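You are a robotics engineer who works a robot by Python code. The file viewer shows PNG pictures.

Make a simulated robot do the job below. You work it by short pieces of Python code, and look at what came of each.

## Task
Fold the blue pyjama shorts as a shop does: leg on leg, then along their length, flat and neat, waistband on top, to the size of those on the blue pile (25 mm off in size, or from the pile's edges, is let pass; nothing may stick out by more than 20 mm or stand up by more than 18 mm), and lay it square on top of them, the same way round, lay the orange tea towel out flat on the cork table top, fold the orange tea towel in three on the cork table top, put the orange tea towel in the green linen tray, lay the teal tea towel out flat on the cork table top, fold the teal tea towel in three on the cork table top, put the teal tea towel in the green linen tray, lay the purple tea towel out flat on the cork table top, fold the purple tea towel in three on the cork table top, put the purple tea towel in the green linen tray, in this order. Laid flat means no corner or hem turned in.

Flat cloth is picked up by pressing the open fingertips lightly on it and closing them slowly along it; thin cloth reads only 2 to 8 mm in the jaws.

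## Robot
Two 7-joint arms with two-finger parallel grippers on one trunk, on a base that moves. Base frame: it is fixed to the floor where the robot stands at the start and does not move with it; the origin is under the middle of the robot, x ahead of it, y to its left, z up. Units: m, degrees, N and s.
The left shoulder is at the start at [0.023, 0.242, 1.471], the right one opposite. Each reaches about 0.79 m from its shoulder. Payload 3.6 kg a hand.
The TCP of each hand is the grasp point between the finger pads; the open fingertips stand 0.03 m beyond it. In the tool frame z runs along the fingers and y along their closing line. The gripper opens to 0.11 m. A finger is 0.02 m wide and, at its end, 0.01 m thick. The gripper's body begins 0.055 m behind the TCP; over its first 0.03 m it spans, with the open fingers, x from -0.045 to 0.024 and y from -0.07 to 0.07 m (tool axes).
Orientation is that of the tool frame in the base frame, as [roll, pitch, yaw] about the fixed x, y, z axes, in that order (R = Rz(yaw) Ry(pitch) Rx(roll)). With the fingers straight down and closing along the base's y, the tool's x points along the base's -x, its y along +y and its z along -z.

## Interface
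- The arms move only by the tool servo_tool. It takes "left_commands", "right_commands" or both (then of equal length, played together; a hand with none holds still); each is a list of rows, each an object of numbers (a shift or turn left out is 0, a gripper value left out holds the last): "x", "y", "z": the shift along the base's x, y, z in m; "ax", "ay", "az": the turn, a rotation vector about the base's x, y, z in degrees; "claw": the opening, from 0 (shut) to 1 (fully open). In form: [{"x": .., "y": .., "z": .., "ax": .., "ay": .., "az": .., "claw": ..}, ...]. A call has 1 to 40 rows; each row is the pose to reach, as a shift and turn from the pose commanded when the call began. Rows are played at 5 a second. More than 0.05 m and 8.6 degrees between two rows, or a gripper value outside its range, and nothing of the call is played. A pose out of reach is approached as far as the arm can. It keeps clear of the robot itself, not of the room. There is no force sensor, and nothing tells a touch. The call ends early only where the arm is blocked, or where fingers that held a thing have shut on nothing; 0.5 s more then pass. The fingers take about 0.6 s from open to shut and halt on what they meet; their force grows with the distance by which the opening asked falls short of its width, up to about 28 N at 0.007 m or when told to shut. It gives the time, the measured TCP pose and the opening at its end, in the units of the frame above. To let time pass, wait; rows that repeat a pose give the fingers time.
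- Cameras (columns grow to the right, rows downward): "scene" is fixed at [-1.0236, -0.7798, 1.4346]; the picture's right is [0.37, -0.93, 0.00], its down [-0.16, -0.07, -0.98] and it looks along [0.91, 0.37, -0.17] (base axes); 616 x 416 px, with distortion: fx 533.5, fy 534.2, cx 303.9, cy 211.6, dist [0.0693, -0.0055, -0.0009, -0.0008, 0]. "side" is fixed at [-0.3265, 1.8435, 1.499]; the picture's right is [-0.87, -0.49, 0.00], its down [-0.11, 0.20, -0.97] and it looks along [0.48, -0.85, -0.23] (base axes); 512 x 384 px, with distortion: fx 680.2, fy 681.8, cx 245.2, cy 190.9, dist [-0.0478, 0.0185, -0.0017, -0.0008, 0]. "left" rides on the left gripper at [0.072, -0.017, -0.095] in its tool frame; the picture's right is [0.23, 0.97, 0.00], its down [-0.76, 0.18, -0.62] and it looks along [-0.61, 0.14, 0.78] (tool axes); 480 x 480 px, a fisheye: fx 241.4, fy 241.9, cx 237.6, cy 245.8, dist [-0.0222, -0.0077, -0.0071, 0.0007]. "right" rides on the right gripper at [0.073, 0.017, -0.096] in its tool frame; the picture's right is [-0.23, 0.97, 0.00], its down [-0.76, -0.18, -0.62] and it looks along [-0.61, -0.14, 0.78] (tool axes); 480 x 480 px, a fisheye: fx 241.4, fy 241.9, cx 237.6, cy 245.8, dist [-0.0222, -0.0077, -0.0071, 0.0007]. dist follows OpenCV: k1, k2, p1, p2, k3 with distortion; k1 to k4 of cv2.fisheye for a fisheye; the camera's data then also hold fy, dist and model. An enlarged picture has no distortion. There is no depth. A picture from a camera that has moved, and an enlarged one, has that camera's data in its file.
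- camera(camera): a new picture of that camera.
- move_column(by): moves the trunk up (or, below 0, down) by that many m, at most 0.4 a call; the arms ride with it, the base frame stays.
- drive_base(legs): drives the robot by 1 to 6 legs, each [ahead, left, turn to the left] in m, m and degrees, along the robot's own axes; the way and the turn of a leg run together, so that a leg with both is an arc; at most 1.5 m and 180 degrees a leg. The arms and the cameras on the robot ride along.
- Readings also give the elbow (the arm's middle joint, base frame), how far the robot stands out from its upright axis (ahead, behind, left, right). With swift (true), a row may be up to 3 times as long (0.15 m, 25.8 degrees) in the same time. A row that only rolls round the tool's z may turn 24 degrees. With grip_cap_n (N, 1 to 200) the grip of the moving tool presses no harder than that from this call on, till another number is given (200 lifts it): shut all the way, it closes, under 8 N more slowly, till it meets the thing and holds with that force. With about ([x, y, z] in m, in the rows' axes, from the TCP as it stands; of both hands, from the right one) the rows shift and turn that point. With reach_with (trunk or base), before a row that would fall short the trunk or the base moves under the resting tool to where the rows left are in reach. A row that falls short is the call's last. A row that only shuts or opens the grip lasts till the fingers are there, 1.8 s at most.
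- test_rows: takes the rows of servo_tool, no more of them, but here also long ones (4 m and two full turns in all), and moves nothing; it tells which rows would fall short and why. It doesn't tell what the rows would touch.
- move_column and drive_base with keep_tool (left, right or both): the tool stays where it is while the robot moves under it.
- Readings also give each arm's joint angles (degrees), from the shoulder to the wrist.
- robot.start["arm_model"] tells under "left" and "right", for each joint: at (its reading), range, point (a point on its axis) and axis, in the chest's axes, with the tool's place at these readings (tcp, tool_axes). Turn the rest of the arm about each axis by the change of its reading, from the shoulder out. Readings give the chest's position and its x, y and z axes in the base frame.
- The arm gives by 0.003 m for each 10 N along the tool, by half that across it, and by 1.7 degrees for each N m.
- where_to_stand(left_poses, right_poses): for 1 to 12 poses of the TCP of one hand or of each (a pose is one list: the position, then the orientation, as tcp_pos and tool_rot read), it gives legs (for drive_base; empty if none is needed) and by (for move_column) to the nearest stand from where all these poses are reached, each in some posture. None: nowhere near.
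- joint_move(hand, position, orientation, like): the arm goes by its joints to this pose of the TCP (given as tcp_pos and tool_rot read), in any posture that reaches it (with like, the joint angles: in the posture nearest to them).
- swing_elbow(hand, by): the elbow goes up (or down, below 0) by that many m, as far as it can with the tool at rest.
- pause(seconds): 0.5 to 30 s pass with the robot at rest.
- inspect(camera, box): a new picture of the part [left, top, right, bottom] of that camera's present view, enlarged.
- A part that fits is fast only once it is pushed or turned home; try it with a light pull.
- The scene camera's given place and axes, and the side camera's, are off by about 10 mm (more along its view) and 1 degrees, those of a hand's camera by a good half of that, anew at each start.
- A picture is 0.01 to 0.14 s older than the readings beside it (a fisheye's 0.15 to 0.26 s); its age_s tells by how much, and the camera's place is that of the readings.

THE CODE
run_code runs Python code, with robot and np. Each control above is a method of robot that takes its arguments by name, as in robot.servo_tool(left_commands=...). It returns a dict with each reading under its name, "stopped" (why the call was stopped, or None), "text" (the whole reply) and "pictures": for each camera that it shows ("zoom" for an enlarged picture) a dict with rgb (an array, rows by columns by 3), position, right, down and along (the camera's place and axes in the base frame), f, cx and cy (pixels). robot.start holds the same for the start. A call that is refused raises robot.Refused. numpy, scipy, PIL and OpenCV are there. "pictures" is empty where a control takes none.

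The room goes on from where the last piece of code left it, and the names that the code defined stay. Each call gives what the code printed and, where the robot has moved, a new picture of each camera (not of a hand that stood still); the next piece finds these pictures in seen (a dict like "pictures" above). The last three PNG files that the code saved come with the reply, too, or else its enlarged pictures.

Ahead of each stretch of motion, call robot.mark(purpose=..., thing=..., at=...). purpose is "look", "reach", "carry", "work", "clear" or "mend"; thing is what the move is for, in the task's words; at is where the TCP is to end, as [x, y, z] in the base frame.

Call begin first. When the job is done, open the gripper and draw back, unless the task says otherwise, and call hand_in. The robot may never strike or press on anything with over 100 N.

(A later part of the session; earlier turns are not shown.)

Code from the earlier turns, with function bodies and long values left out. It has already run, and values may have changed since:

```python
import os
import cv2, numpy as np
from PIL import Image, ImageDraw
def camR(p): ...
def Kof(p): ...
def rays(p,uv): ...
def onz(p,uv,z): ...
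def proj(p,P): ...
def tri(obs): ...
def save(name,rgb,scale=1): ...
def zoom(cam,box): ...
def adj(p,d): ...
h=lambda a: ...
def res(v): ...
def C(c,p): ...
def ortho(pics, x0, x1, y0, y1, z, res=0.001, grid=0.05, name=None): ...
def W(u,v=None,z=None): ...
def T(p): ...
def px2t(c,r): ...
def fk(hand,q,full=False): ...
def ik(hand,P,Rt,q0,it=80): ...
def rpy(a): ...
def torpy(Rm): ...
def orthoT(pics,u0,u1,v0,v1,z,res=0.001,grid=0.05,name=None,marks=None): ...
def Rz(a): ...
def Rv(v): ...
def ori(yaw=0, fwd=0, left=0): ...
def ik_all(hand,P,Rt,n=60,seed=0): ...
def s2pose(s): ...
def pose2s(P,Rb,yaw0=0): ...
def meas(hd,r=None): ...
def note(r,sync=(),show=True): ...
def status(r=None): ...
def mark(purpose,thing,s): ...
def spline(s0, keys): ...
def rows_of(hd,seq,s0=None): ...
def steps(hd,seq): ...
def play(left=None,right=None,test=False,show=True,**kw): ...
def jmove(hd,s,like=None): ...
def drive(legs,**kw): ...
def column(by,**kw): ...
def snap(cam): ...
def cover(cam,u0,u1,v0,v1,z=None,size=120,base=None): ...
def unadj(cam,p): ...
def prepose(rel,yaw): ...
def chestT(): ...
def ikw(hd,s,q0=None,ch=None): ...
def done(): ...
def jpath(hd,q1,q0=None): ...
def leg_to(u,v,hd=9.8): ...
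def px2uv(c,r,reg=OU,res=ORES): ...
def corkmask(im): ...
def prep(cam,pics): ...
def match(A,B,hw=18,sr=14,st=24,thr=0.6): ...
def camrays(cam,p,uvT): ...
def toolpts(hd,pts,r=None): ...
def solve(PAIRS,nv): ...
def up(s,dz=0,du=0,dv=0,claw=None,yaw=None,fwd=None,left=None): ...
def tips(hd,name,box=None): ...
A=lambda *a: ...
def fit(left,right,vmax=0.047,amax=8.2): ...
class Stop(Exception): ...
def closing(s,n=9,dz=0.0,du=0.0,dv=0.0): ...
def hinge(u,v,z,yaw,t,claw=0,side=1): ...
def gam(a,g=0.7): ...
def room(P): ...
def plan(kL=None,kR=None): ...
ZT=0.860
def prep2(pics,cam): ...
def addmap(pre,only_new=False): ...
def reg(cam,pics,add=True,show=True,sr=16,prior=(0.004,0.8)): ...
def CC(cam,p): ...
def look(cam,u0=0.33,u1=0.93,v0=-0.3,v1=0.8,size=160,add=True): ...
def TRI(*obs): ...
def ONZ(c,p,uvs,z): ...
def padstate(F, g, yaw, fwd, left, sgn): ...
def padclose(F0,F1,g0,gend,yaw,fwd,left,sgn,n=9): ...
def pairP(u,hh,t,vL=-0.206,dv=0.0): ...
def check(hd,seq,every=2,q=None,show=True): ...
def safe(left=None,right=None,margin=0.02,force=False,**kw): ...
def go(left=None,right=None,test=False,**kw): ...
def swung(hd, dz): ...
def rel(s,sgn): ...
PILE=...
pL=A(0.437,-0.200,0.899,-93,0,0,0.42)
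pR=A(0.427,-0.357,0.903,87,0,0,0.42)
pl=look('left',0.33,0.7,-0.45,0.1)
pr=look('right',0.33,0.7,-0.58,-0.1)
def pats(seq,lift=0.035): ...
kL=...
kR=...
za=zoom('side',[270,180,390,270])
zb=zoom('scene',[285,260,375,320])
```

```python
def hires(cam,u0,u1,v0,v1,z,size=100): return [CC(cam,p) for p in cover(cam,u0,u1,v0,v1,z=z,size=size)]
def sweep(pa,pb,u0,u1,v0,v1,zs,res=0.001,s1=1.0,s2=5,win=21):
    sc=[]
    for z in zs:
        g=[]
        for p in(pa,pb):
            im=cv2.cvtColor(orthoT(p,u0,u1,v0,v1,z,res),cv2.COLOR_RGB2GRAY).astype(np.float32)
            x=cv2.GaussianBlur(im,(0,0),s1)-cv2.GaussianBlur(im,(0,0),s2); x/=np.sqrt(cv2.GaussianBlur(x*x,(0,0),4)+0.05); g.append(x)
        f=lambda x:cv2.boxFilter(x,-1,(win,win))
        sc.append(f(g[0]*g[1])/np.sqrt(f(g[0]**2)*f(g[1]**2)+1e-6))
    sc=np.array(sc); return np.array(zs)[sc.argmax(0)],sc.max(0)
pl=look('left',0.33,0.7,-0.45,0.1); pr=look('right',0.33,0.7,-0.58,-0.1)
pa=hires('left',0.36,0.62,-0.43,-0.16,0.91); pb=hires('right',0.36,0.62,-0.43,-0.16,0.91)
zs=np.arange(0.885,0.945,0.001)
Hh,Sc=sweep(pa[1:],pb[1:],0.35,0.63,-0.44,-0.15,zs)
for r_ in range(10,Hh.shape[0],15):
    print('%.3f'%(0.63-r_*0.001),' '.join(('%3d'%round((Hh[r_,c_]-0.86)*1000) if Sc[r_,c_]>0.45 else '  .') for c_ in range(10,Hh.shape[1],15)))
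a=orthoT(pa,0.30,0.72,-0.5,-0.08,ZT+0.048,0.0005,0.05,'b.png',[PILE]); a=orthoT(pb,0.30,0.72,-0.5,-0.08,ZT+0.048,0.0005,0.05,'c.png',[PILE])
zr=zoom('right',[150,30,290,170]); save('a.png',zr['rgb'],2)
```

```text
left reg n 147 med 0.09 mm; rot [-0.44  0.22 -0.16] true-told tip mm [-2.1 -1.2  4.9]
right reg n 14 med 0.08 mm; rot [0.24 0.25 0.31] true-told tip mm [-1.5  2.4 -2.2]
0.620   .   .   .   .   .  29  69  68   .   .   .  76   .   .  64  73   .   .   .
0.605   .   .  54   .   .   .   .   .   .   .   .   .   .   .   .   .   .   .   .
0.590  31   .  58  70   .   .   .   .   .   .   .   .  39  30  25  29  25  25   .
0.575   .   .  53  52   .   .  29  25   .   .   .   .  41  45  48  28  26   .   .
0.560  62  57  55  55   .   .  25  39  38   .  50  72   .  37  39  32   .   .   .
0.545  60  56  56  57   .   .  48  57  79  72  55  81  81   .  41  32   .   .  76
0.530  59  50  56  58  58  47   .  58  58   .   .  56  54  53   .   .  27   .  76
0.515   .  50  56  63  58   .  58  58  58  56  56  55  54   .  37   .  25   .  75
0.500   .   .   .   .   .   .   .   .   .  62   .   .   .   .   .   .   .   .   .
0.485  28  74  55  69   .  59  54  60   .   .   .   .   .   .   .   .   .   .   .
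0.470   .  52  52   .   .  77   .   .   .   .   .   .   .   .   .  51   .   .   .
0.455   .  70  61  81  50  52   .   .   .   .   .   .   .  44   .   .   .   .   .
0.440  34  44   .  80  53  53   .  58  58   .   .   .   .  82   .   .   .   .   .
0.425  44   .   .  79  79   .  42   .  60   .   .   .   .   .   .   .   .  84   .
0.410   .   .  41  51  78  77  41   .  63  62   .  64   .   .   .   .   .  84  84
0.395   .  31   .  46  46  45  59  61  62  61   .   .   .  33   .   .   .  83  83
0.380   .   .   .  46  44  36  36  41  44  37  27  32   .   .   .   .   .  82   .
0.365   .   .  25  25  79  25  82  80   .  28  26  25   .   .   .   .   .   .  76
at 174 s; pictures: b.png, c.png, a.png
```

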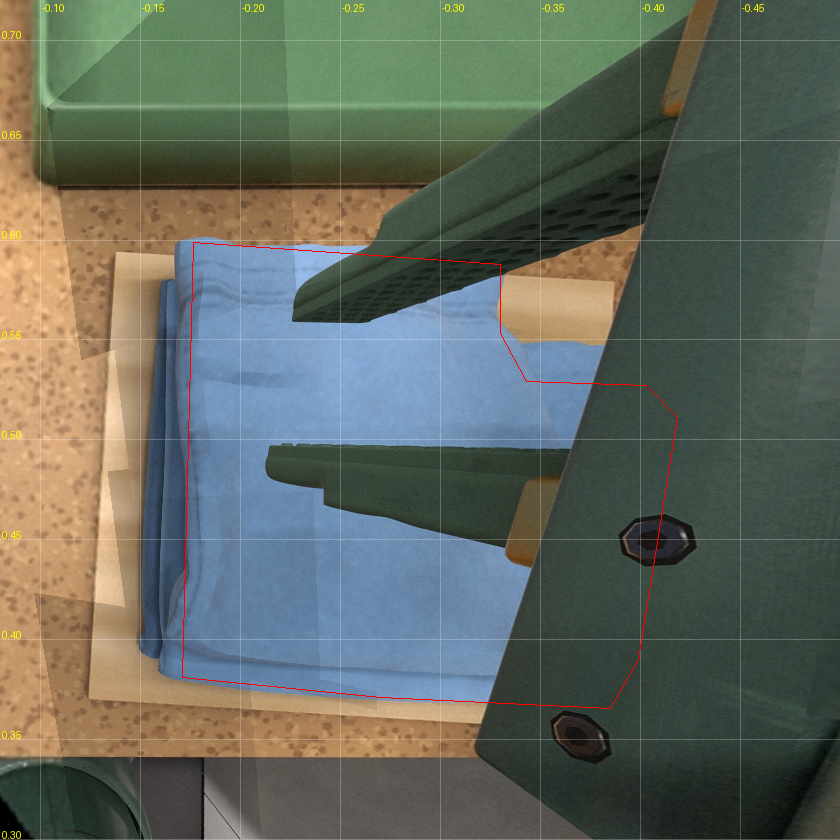

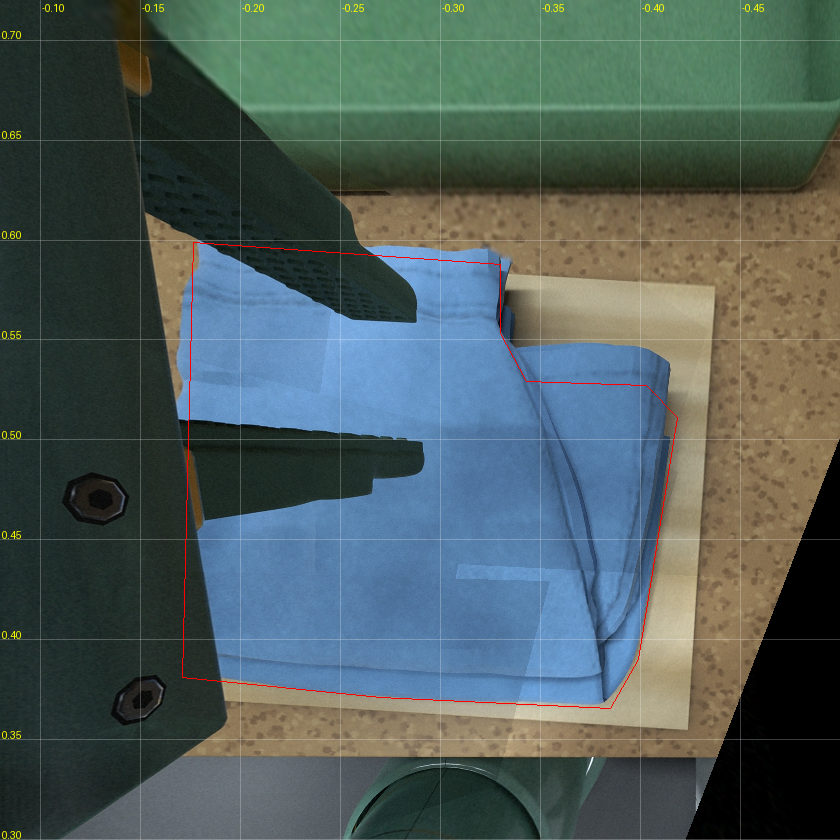

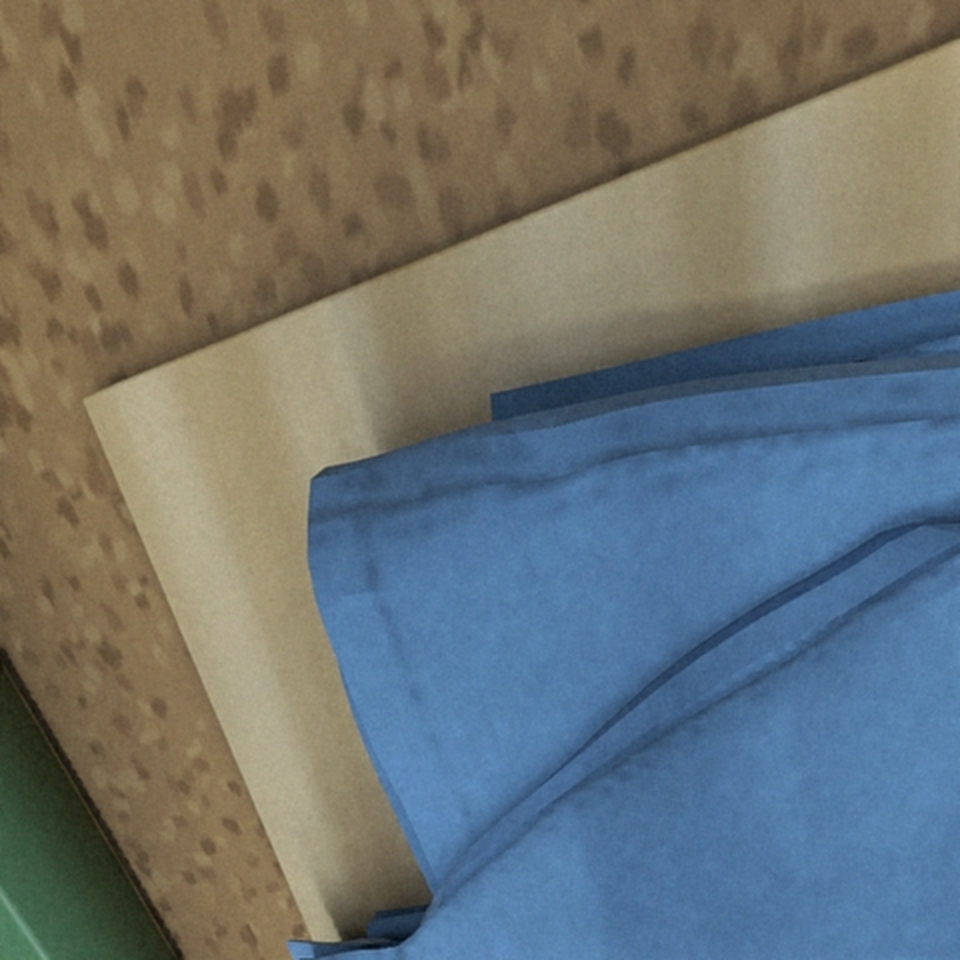

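```python
zb=zoom('scene',[325,282,365,309]); save('b.png',gam(zb['rgb'],0.6),1.8)
zr=zoom('right',[200,35,380,130]); save('a.png',gam(zr['rgb'],0.8),2)
zl=zoom('left',[90,120,330,200]); save('c.png',gam(zl['rgb'],0.8),2)
```

```text
at 174 s; pictures: b.png, a.png, c.png
```

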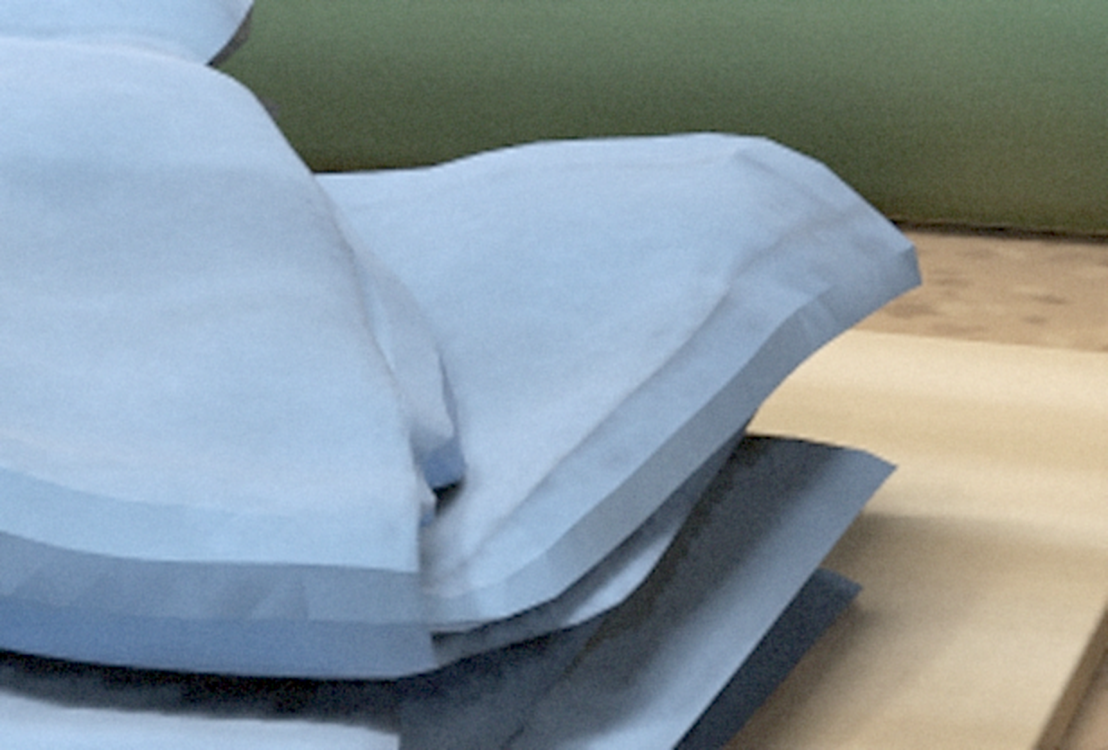

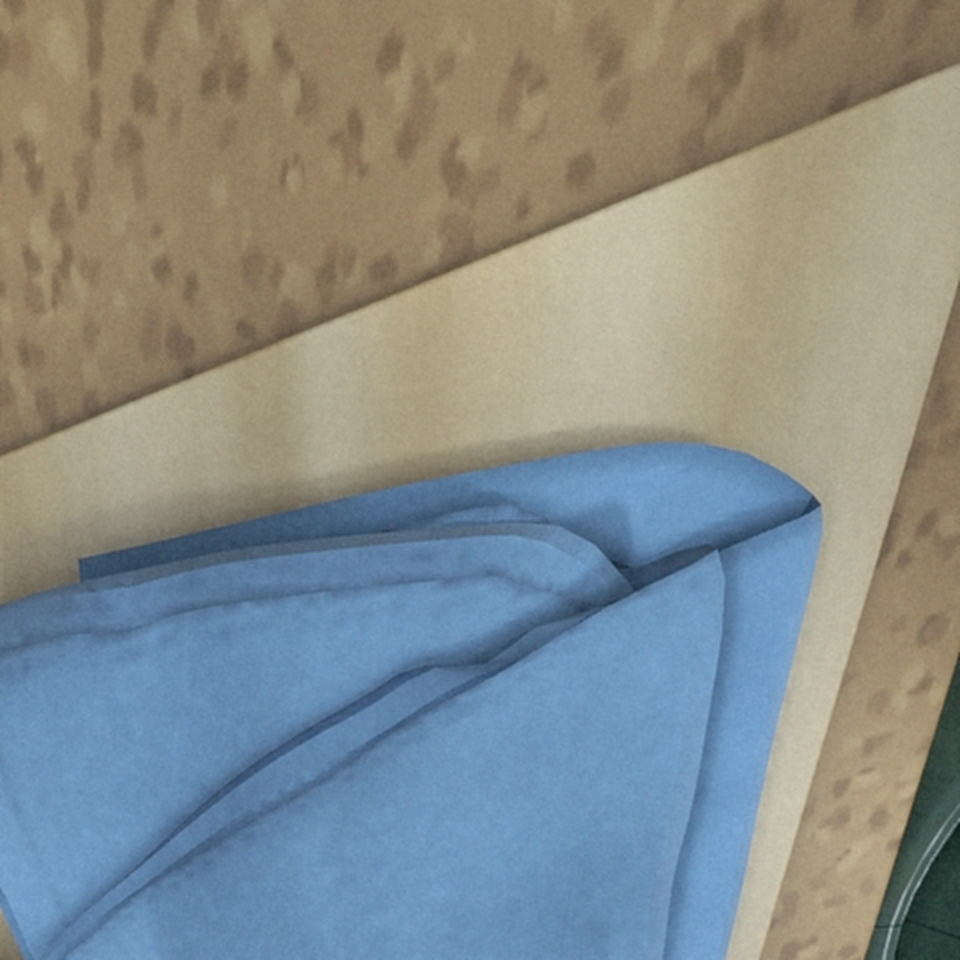

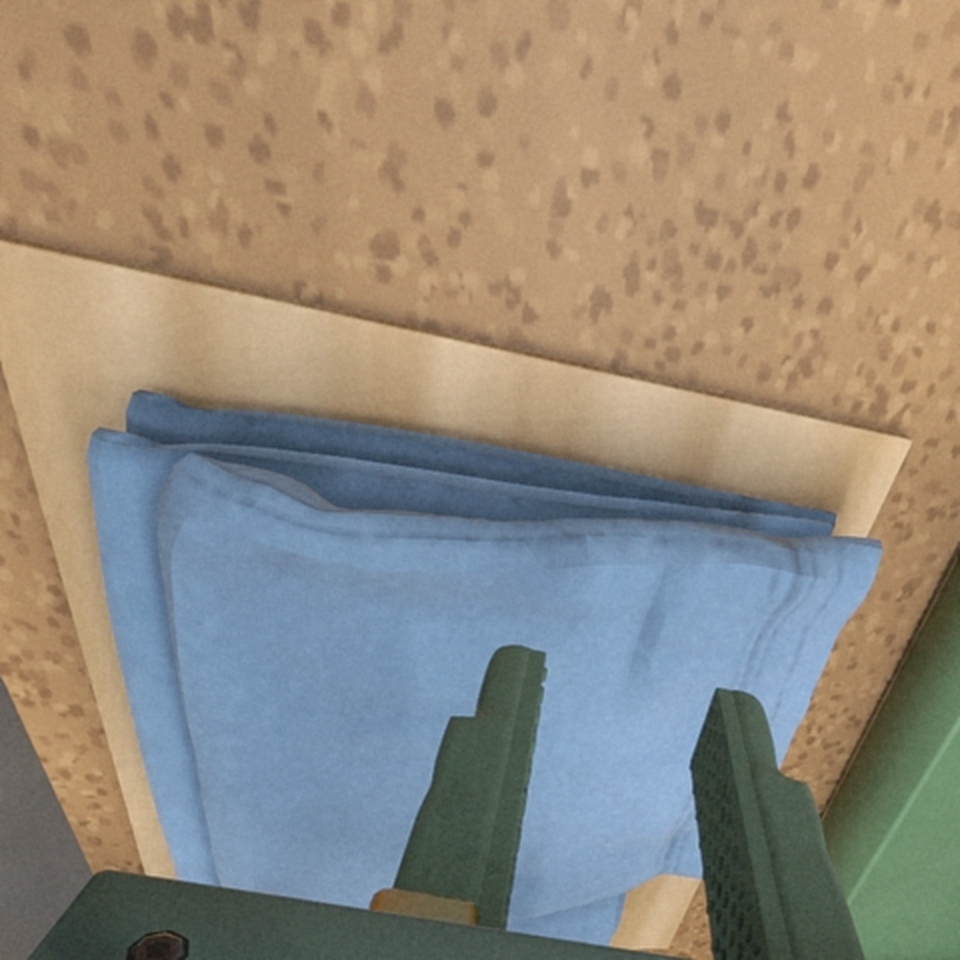

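```python
kL=pats([(A(0.468,-0.189,0.8975,-93,0,0,0.42),(0,0.004)),(A(0.425,-0.240,0.897,-93,0,0,0.42),(-0.003,0)),(A(0.422,-0.285,0.897,-93,0,-3,0.42),(-0.003,0))],0.04)+[(6,A(0.48,-0.17,1.0,-93,10,-8,0.5))]
kR=pats([(A(0.468,-0.362,0.901,87,0,0,0.42),(0,-0.003)),(A(0.522,-0.390,0.892,87,8,0,0.1),(0,-0.004))],0.04)+[(4,A(0.53,-0.41,0.96,87,10,0,0.1)),(4,A(0.53,-0.41,0.97,87,10,0,0.2)),(2,A(0.53,-0.41,0.975,87,10,0,0.3)),(3,A(0.53,-0.405,0.98,87,10,0,0.4)),(6,A(0.52,-0.35,1.0,87,12,0,0.5))]
mark('work','blue pyjama shorts',kL[1][1])
r=go(kL,kR,test=True)
```

```text
right ik err 0.0002 {'arm-shelf': (0.038, 2)}
left rows 45 max step [0.032 4.316]
right rows 45 max step [0.021 3.984]
every row is in reach
at 174 s; pictures: scene, side
```

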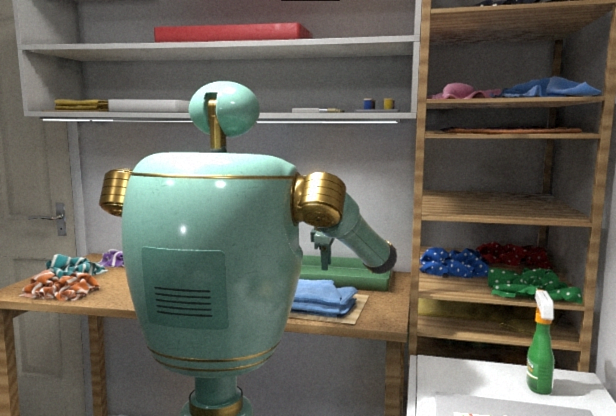

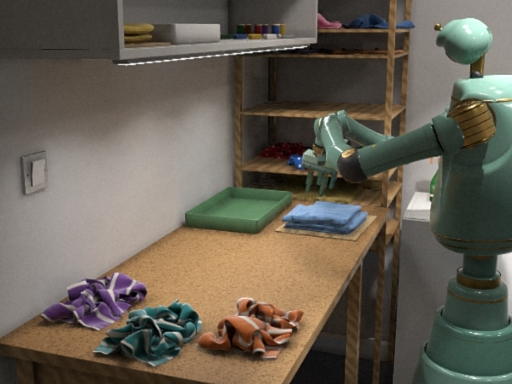

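```python
r=go(kL,kR)
za=zoom('side',[270,180,390,270]); save('a.png',za['rgb'],2)
zb=zoom('scene',[285,260,375,320]); save('b.png',zb['rgb'],1.6)
pl=look('left',0.33,0.7,-0.45,0.1); pr=look('right',0.33,0.7,-0.58,-0.1)
pa=hires('left',0.36,0.62,-0.43,-0.16,0.91); pb=hires('right',0.36,0.62,-0.43,-0.16,0.91)
Hh,Sc=sweep(pa[1:],pb[1:],0.35,0.63,-0.44,-0.15,zs)
for r_ in range(10,Hh.shape[0],15):
    print('%.3f'%(0.63-r_*0.001),' '.join(('%3d'%round((Hh[r_,c_]-0.86)*1000) if Sc[r_,c_]>0.5 else '  .') for c_ in range(10,Hh.shape[1],15)))
a=orthoT(pa,0.30,0.72,-0.5,-0.08,ZT+0.048,0.0005,0.05,'c1.png',[PILE]); a=orthoT(pb,0.30,0.72,-0.5,-0.08,ZT+0.048,0.0005,0.05,'c2.png',[PILE])
save('c.png',np.hstack([np.array(Image.open('c1.png')),np.array(Image.open('c2.png'))])); os.remove('c1.png'); os.remove('c2.png')
```

```text
right ik err 0.0002 {'arm-shelf': (0.038, 2)}
every row is in reach
left rows 45 max step [0.032 4.316]
right rows 45 max step [0.021 3.984]
left tip [ 0.4798 -0.169   1.0008] ang [-92.9  10.1  -8. ] gap 0.0536 err [-0.0002  0.001   0.0008] q [  68    7  -65   87   95 -119   15] elb [0.32 0.11 1.14]
right tip [ 0.5197 -0.3503  1.0001] ang [87.  11.9  0.1] gap 0.0542 err [-0.0003 -0.0003  0.0001] q [  53   26  -37   95   97 -140    5] elb [ 0.26 -0.5   1.09]
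t 184.3 chest [ 0.011 -0.143  1.271] base [0.0075, -0.143, 9.6]
left reg n 128 med 0.1 mm; rot [-0.3   0.64 -0.06] true-told tip mm [-3.4 -5.2  2.5]
right reg n 25 med 0.08 mm; rot [0.3  0.2  0.34] true-told tip mm [-1.1  0.6 -4.1]
0.620   .   .   .  70  72   .   .   .   .   .   .   .   .  78   .   .   .   .  47
0.605   .   .   .   .  38  34  39   .   .   .   .   .   .   .   .   .   .   .   .
0.590   .   .  49  49  49  49  52   .   .   .   .   .   .   .  25   .   .   .   .
0.575   .   .   .  51  51   .   .   .  36   .   .   .   .   .   .  36   .   .   .
0.560   .  44  32  54  53   .   .  42  44   .   .  67   .  28   .   .   .   .   .
0.545   .   .   .  54  65   .  53  53  58   .  55   .  79   .  39   .  67   .   .
0.530   .  34   .  46  55   .   .  68  59   .  55  56  77  49  43  42  42   .  84
0.515   .  33  36   .   .   .   .   .   .   .   .   .  53   .   .   .  40   .  84
0.500   .   .   .   .   .   .   .   .   .   .   .   .  53   .   .  40  42   .  84
0.485   .   .   .   .   .   .   .   .   .   .  66  62  53  71   .  53  44  44  84
0.470   .  33   .   .   .   .   .   .  30   .   .  52  52  71   .  50  43  43  84
0.455   .   .  33   .   .   .   .   .   .   .   .   .   .  51   .   .  42  42   .
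0.440   .   .   .   .  84   .   .   .  77   .   .   .   .   .   .   .   .   .   .
0.425   .   .   .   .   .   .   .   .   .   .  53   .   .   .   .   .  31  30   .
0.410   .   .   .   .   .   .   .   .   .   .   .  83   .   .   .   .   .   .   .
0.395   .   .   .   .   .  52  53   .   .   .   .   .   .   .   .   .  34   .   .
0.380   .   .   .   .   .   .  66   .  67  67  64   .   .   .   .   .   .   .   .
0.365   .   .   .   .   .   .   .   .   .   .   .   .   .   .   .   .   .   .   .
at 184 s; pictures: scene, right, left, side, a.png, b.png, c.png
```

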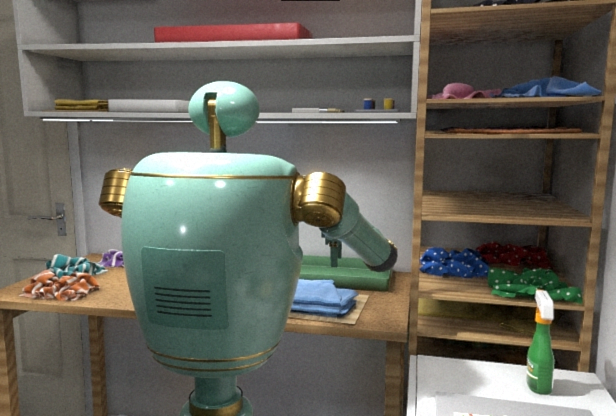

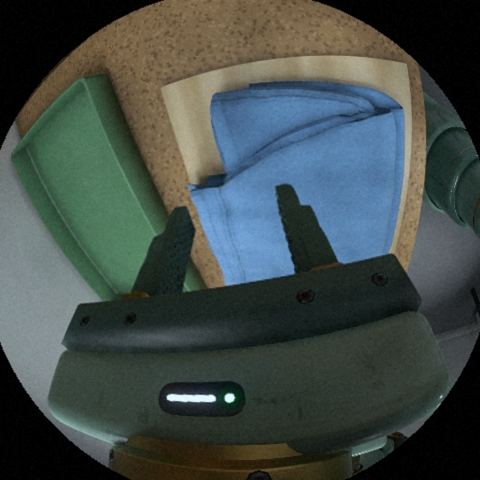

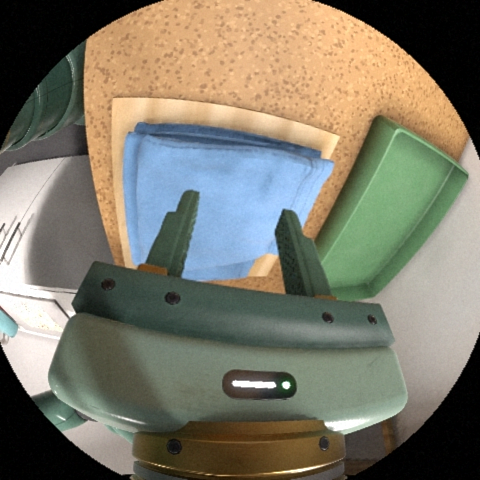

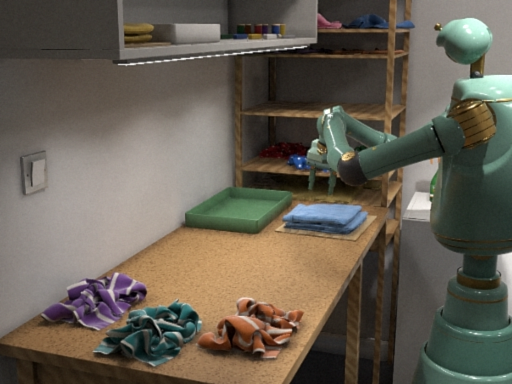

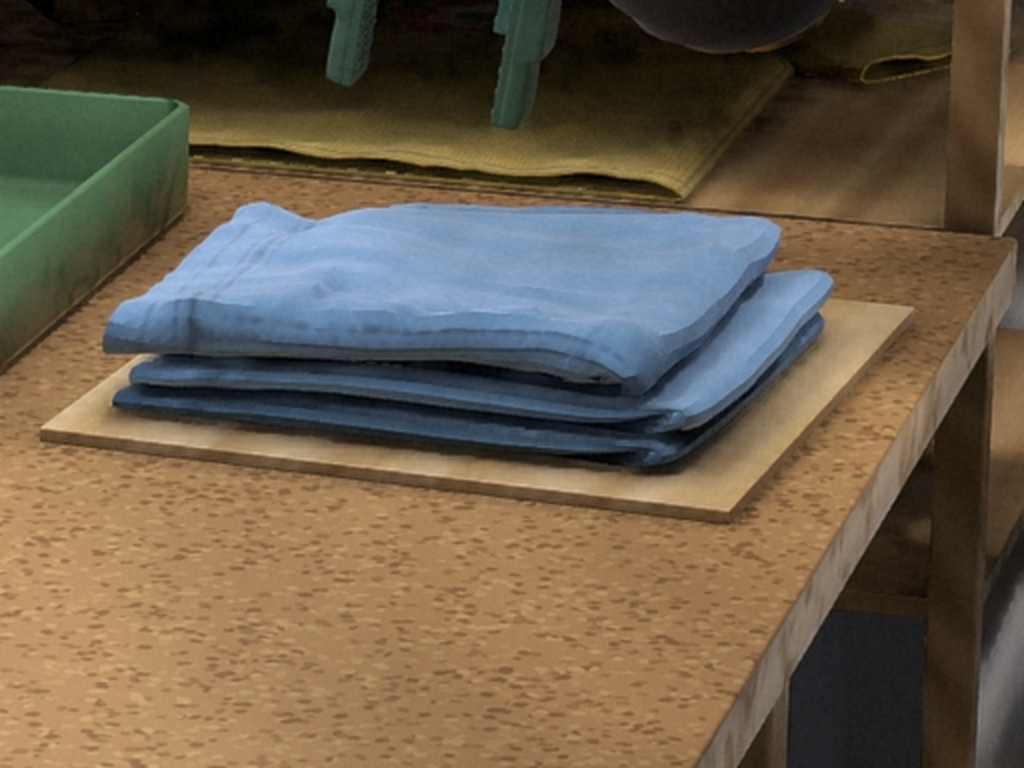

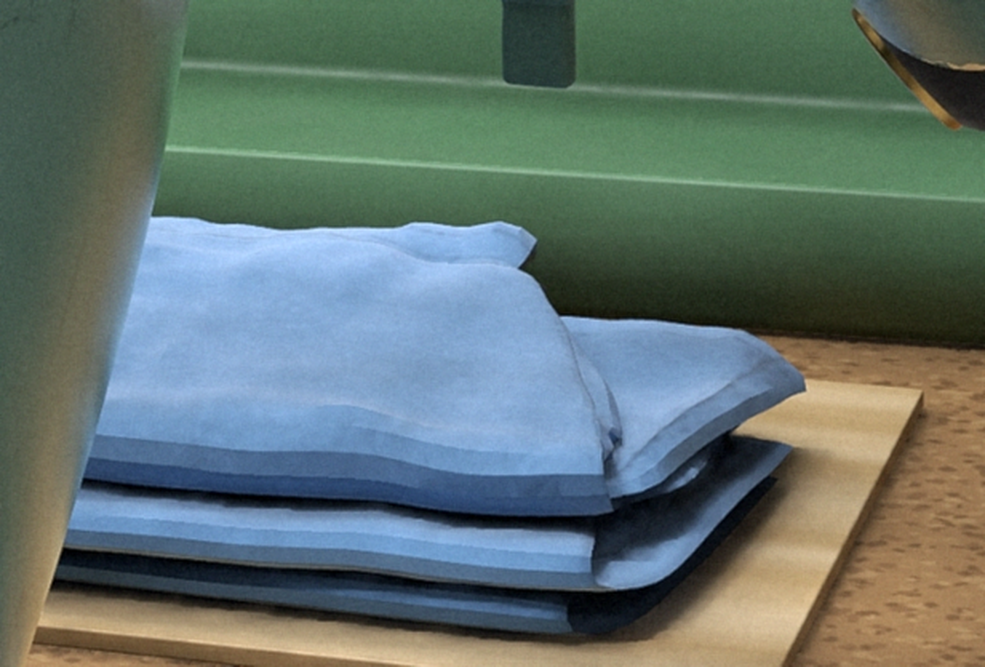

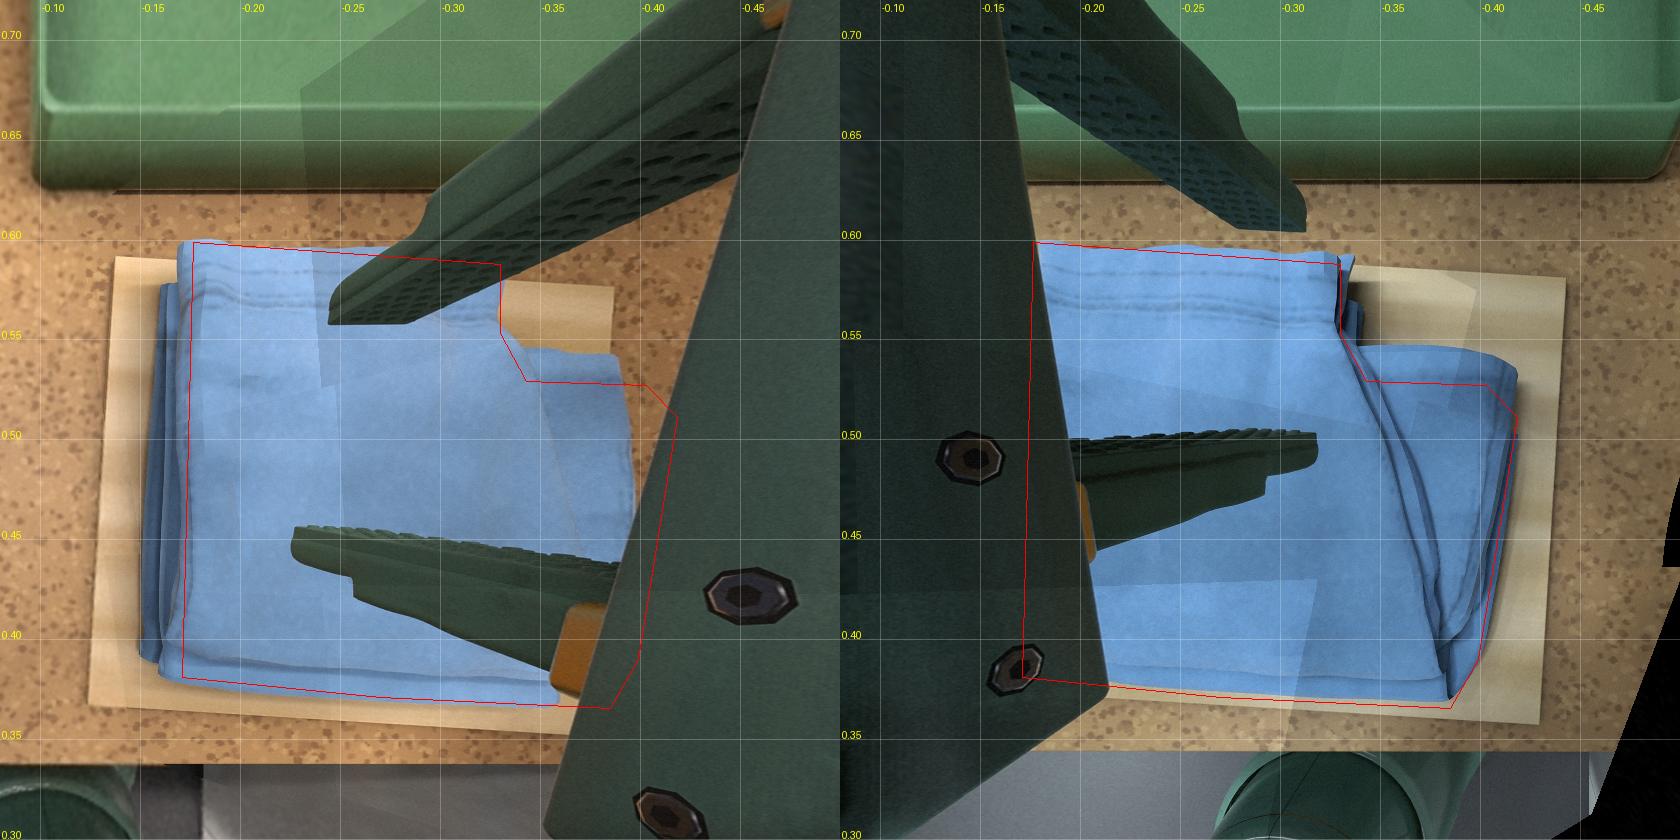

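```python
mark('reach','orange tea towel',A(0.47,0.56,1.08))
r=drive([leg_to(0.04,0.25)])
r=go([(12,A(0.47,0.58,1.09,-90,3,-3,0.6))],[(12,A(0.50,0.33,1.08,90,8,25,0.6))])
pl=look('left',0.33,0.93,0.2,0.8); pr=look('right',0.33,0.93,0.1,0.8)
pa=hires('left',0.33,0.56,0.45,0.78,0.89); pb=hires('right',0.33,0.56,0.45,0.78,0.89)
a=orthoT(pa,0.28,0.60,0.42,0.82,ZT+0.025,0.0004,0.05,'a.png'); a=orthoT(pb,0.28,0.60,0.42,0.82,ZT+0.025,0.0004,0.05,'b.png')
za=zoom('side',[190,280,315,374]); save('c.png',za['rgb'],2)
```

```text
left tip [0.5354 0.2277 0.9999] ang [-92.7  10.2  -7.8] gap 0.0536 err [0. 0. 0.] q [  68    7  -65   87   95 -119   15] elb [0.37 0.51 1.14]
right tip [0.576  0.0472 1.0001] ang [87.2 12.  -0.1] gap 0.0542 err [0. 0. 0.] q [  53   26  -37   95   97 -140    5] elb [ 0.32 -0.11  1.09]
t 187.1 chest [0.067 0.253 1.271] base [-0.0111, 0.2512, 9.6]
every row is in reach
left rows 12 max step [0.04  0.985]
right rows 12 max step [0.031 2.731]
left tip [0.4698 0.5799 1.09  ] ang [-89.9   3.3  -3.1] gap 0.0656 err [-0.0002 -0.0001 -0.    ] q [  72   63  -54  112  133 -130    2] elb [0.24 0.76 1.22]
right tip [0.5    0.3294 1.0803] ang [89.8  7.9 25. ] gap 0.0662 err [-0.     -0.0006  0.0003] q [  60    0  -45   96   99 -131   25] elb [0.35 0.03 1.11]
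t 190.0 chest [0.066 0.252 1.271] base [-0.0111, 0.2513, 9.6]
left reg n 276 med 0.11 mm; rot [-0.39  0.05 -0.07] true-told tip mm [-3.2 -2.5  2.4]
right reg n 413 med 0.11 mm; rot [0.21 0.21 0.27] true-told tip mm [-5.3  0.4 -2.4]
at 190 s; pictures: scene, right, left, side, a.png, b.png, c.png
```

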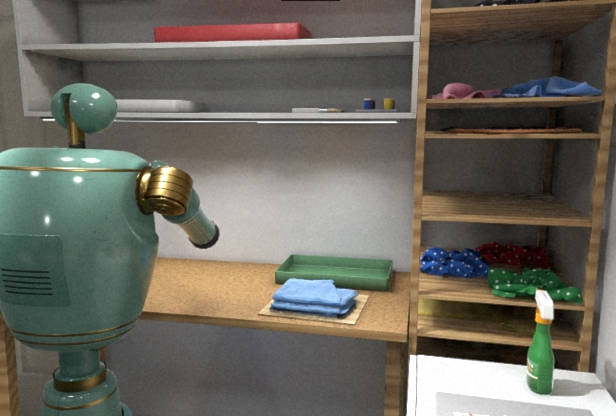

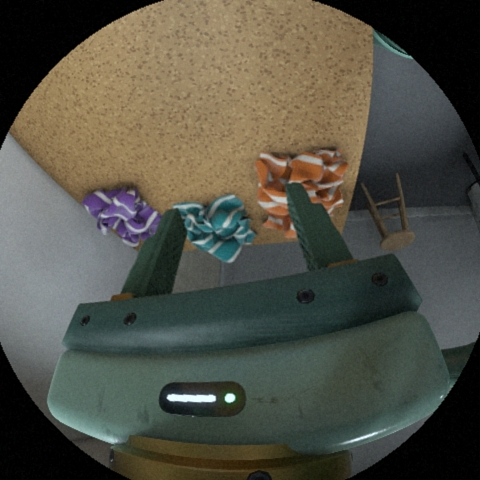

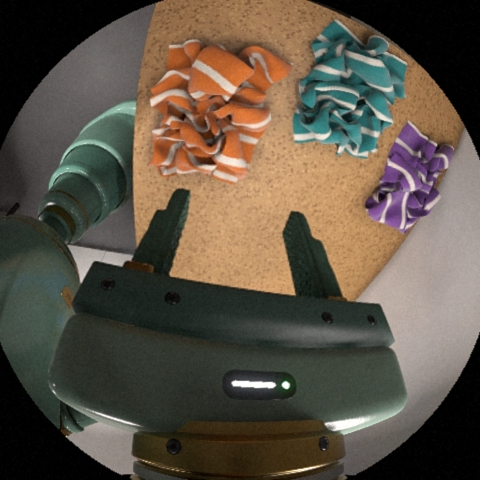

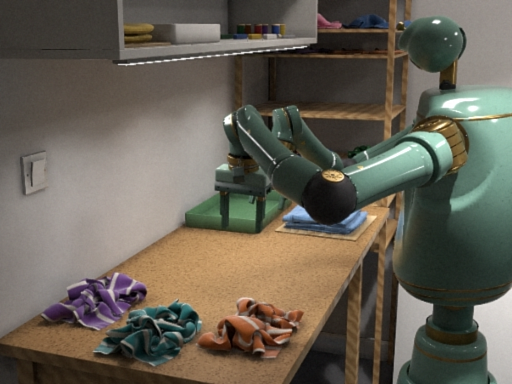

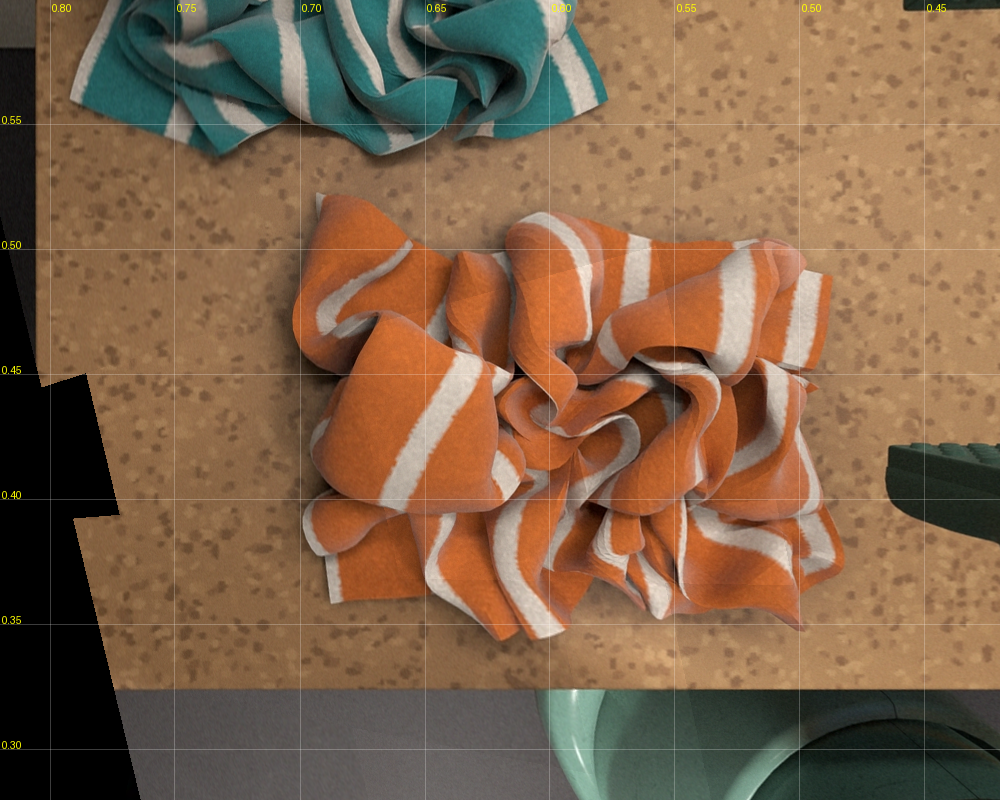

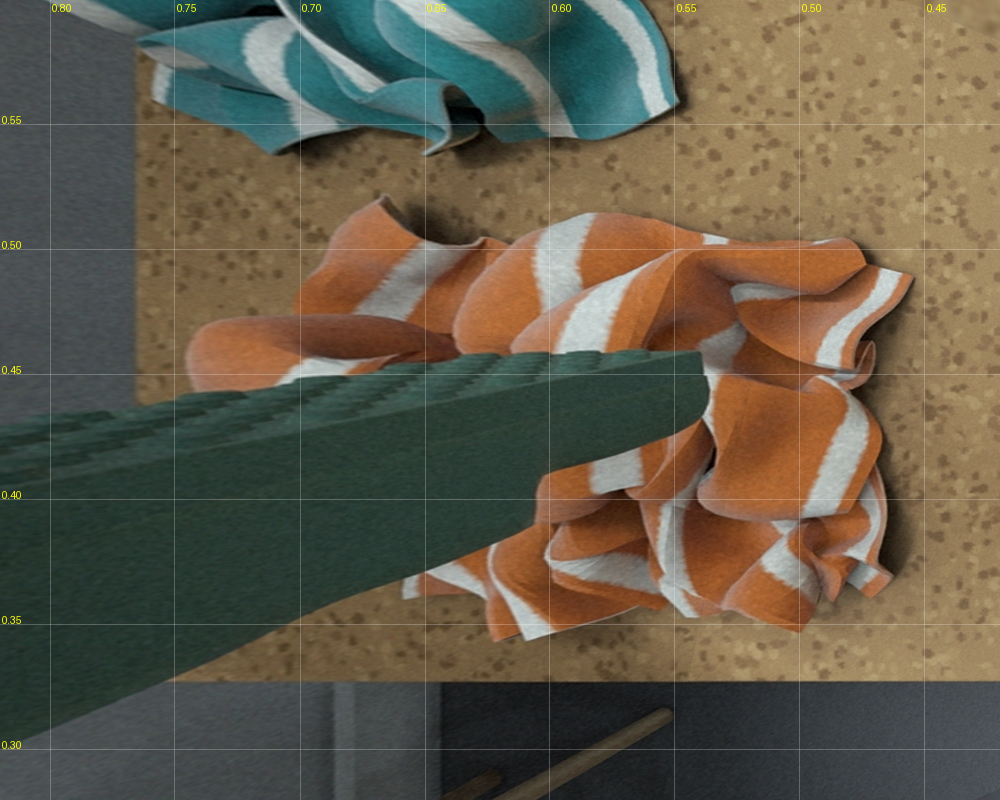

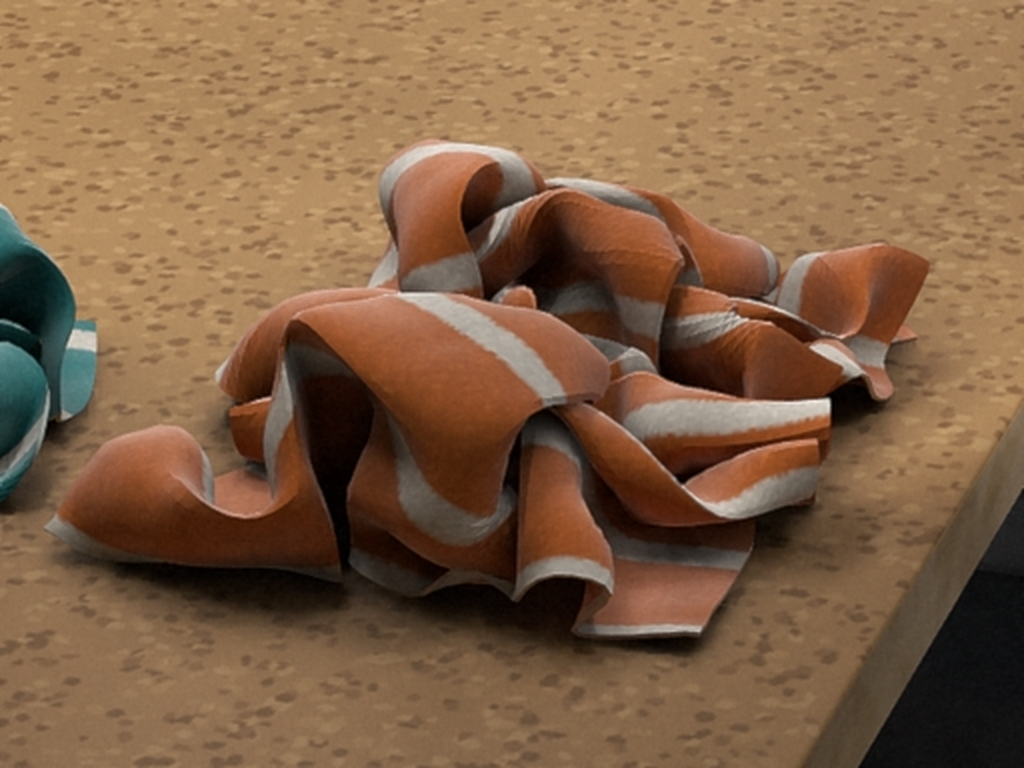

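```python
mark('reach','orange tea towel',A(0.51,0.68,0.95))
r=drive([leg_to(0.05,0.39)])
r=go([(8,A(0.51,0.685,0.955,-90,0,0,0.45))],[(8,A(0.485,0.48,0.955,90,0,0,0.45))])
pl=look('left',0.33,0.93,0.2,0.8); pr=look('right',0.33,0.93,0.1,0.8)
zl=zoom('left',[160,70,340,250]); zr=zoom('right',[130,70,310,250]); save('a.png',zl['rgb'],2); save('b.png',zr['rgb'],2)
```

```text
left tip [0.4851 0.723  1.0897] ang [-89.7   3.2  -3.1] gap 0.0656 err [0. 0. 0.] q [  72   63  -54  112  133 -130    2] elb [0.25 0.9  1.22]
right tip [0.5162 0.4725 1.0803] ang [90.1  7.8 24.9] gap 0.0662 err [0. 0. 0.] q [  60    0  -45   96   99 -131   25] elb [0.37 0.17 1.11]
t 191.8 chest [0.083 0.394 1.271] base [-0.0142, 0.394, 10.4]
every row is in reach
left rows 8 max step [0.023 0.722]
right rows 8 max step [0.02  4.221]
left tip [0.5093 0.6833 0.955 ] ang [-89.9   0.1   0.2] gap 0.0504 err [-0.0007 -0.0017  0.    ] q [  57   50  -57  103  109 -120   -5] elb [0.28 0.86 1.15]
right tip [0.485  0.4788 0.9546] ang [89.9  0.2 -0. ] gap 0.0492 err [-0.     -0.0012 -0.0004] q [  60   -9  -63   75   98 -137   30] elb [0.36 0.22 1.11]
t 193.9 chest [0.083 0.393 1.271] base [-0.0142, 0.394, 10.3]
left reg n 60 med 0.06 mm; rot [-0.53  0.17 -0.  ] true-told tip mm [-3.3 -2.1  2.8]
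right reg n 245 med 0.06 mm; rot [ 0.32 -0.01  0.37] true-told tip mm [-7.   0.1 -0.6]
at 194 s; pictures: scene, right, left, side, a.png, b.png
```

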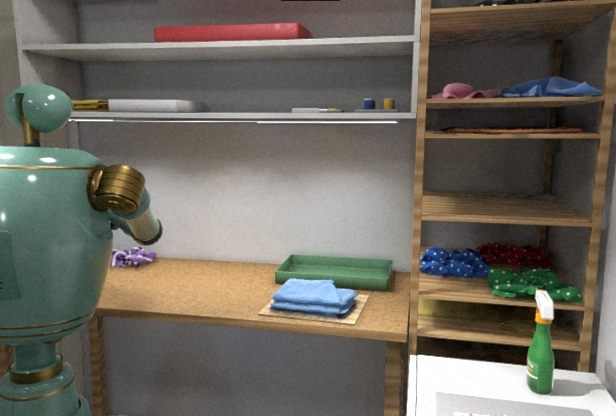

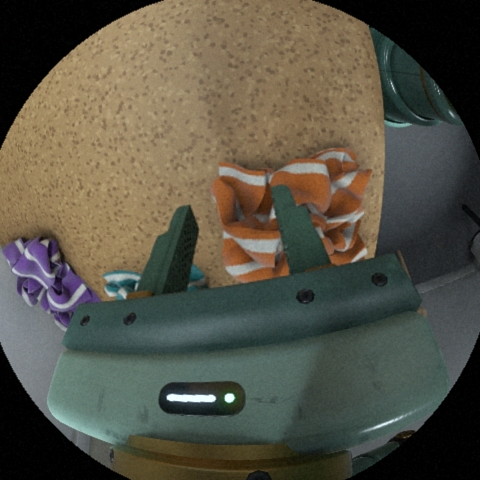

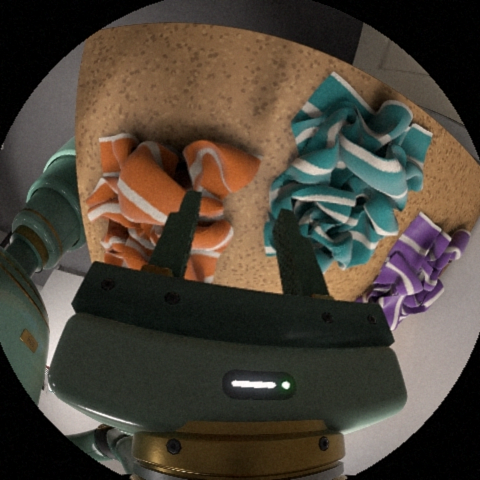

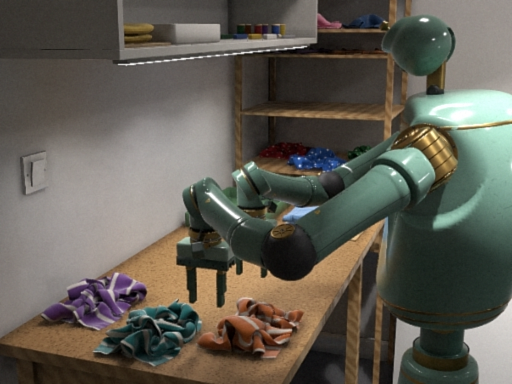

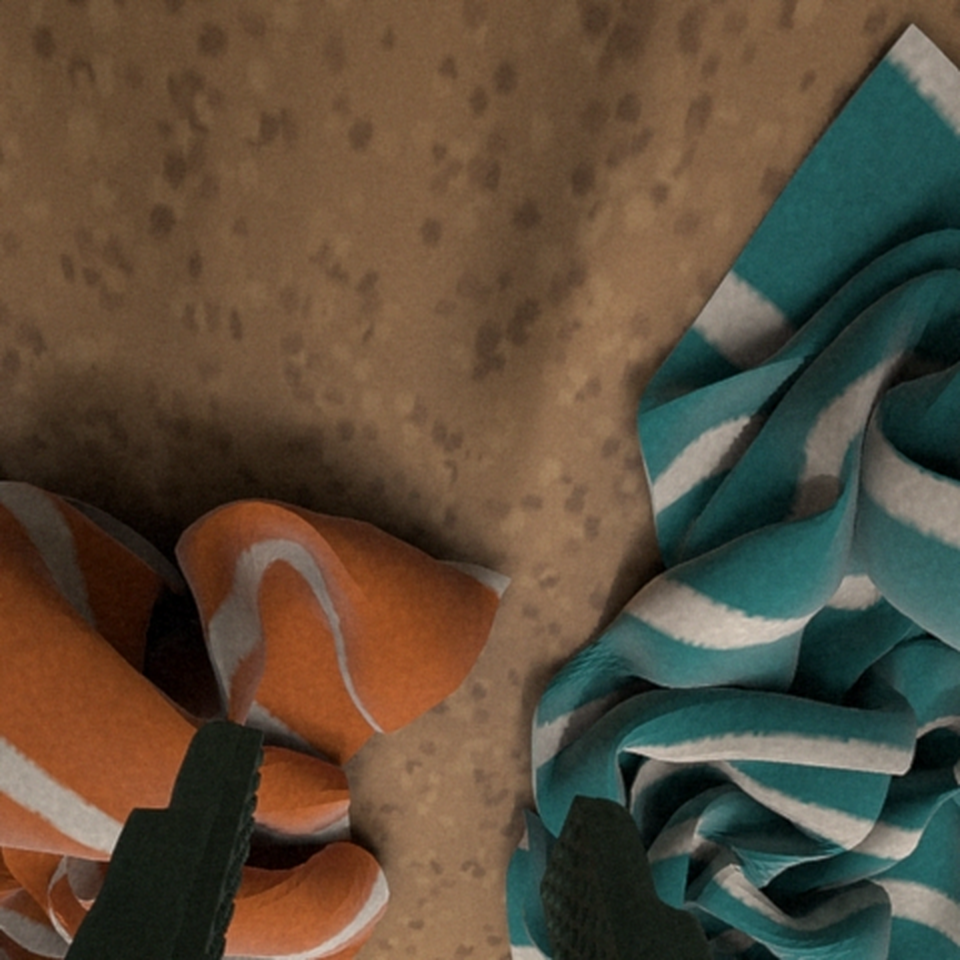

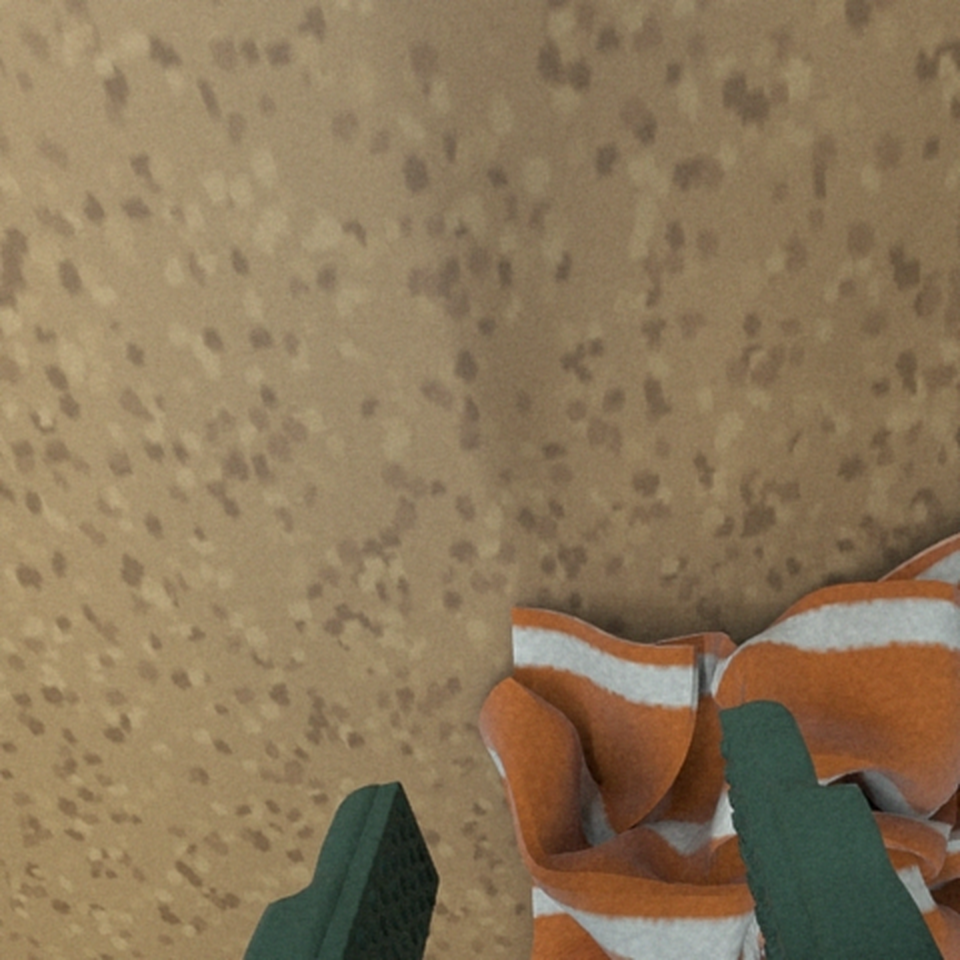

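```python
status()
p=zoom('side',[30,200,320,384]); save('a.png',p['rgb'],2)
```

```text
left tip [0.5093 0.6833 0.955 ] ang [-89.9   0.1   0.2] gap 0.0504 err [-0.0007 -0.0017  0.    ] q [  57   50  -57  103  109 -120   -5] elb [0.28 0.86 1.15]
right tip [0.485  0.4788 0.9546] ang [89.9  0.2 -0. ] gap 0.0492 err [-0.     -0.0012 -0.0004] q [  60   -9  -63   75   98 -137   30] elb [0.36 0.22 1.11]
t 193.9 chest [0.083 0.393 1.271] base [-0.0142, 0.394, 10.3]
at 194 s; pictures: a.png
```

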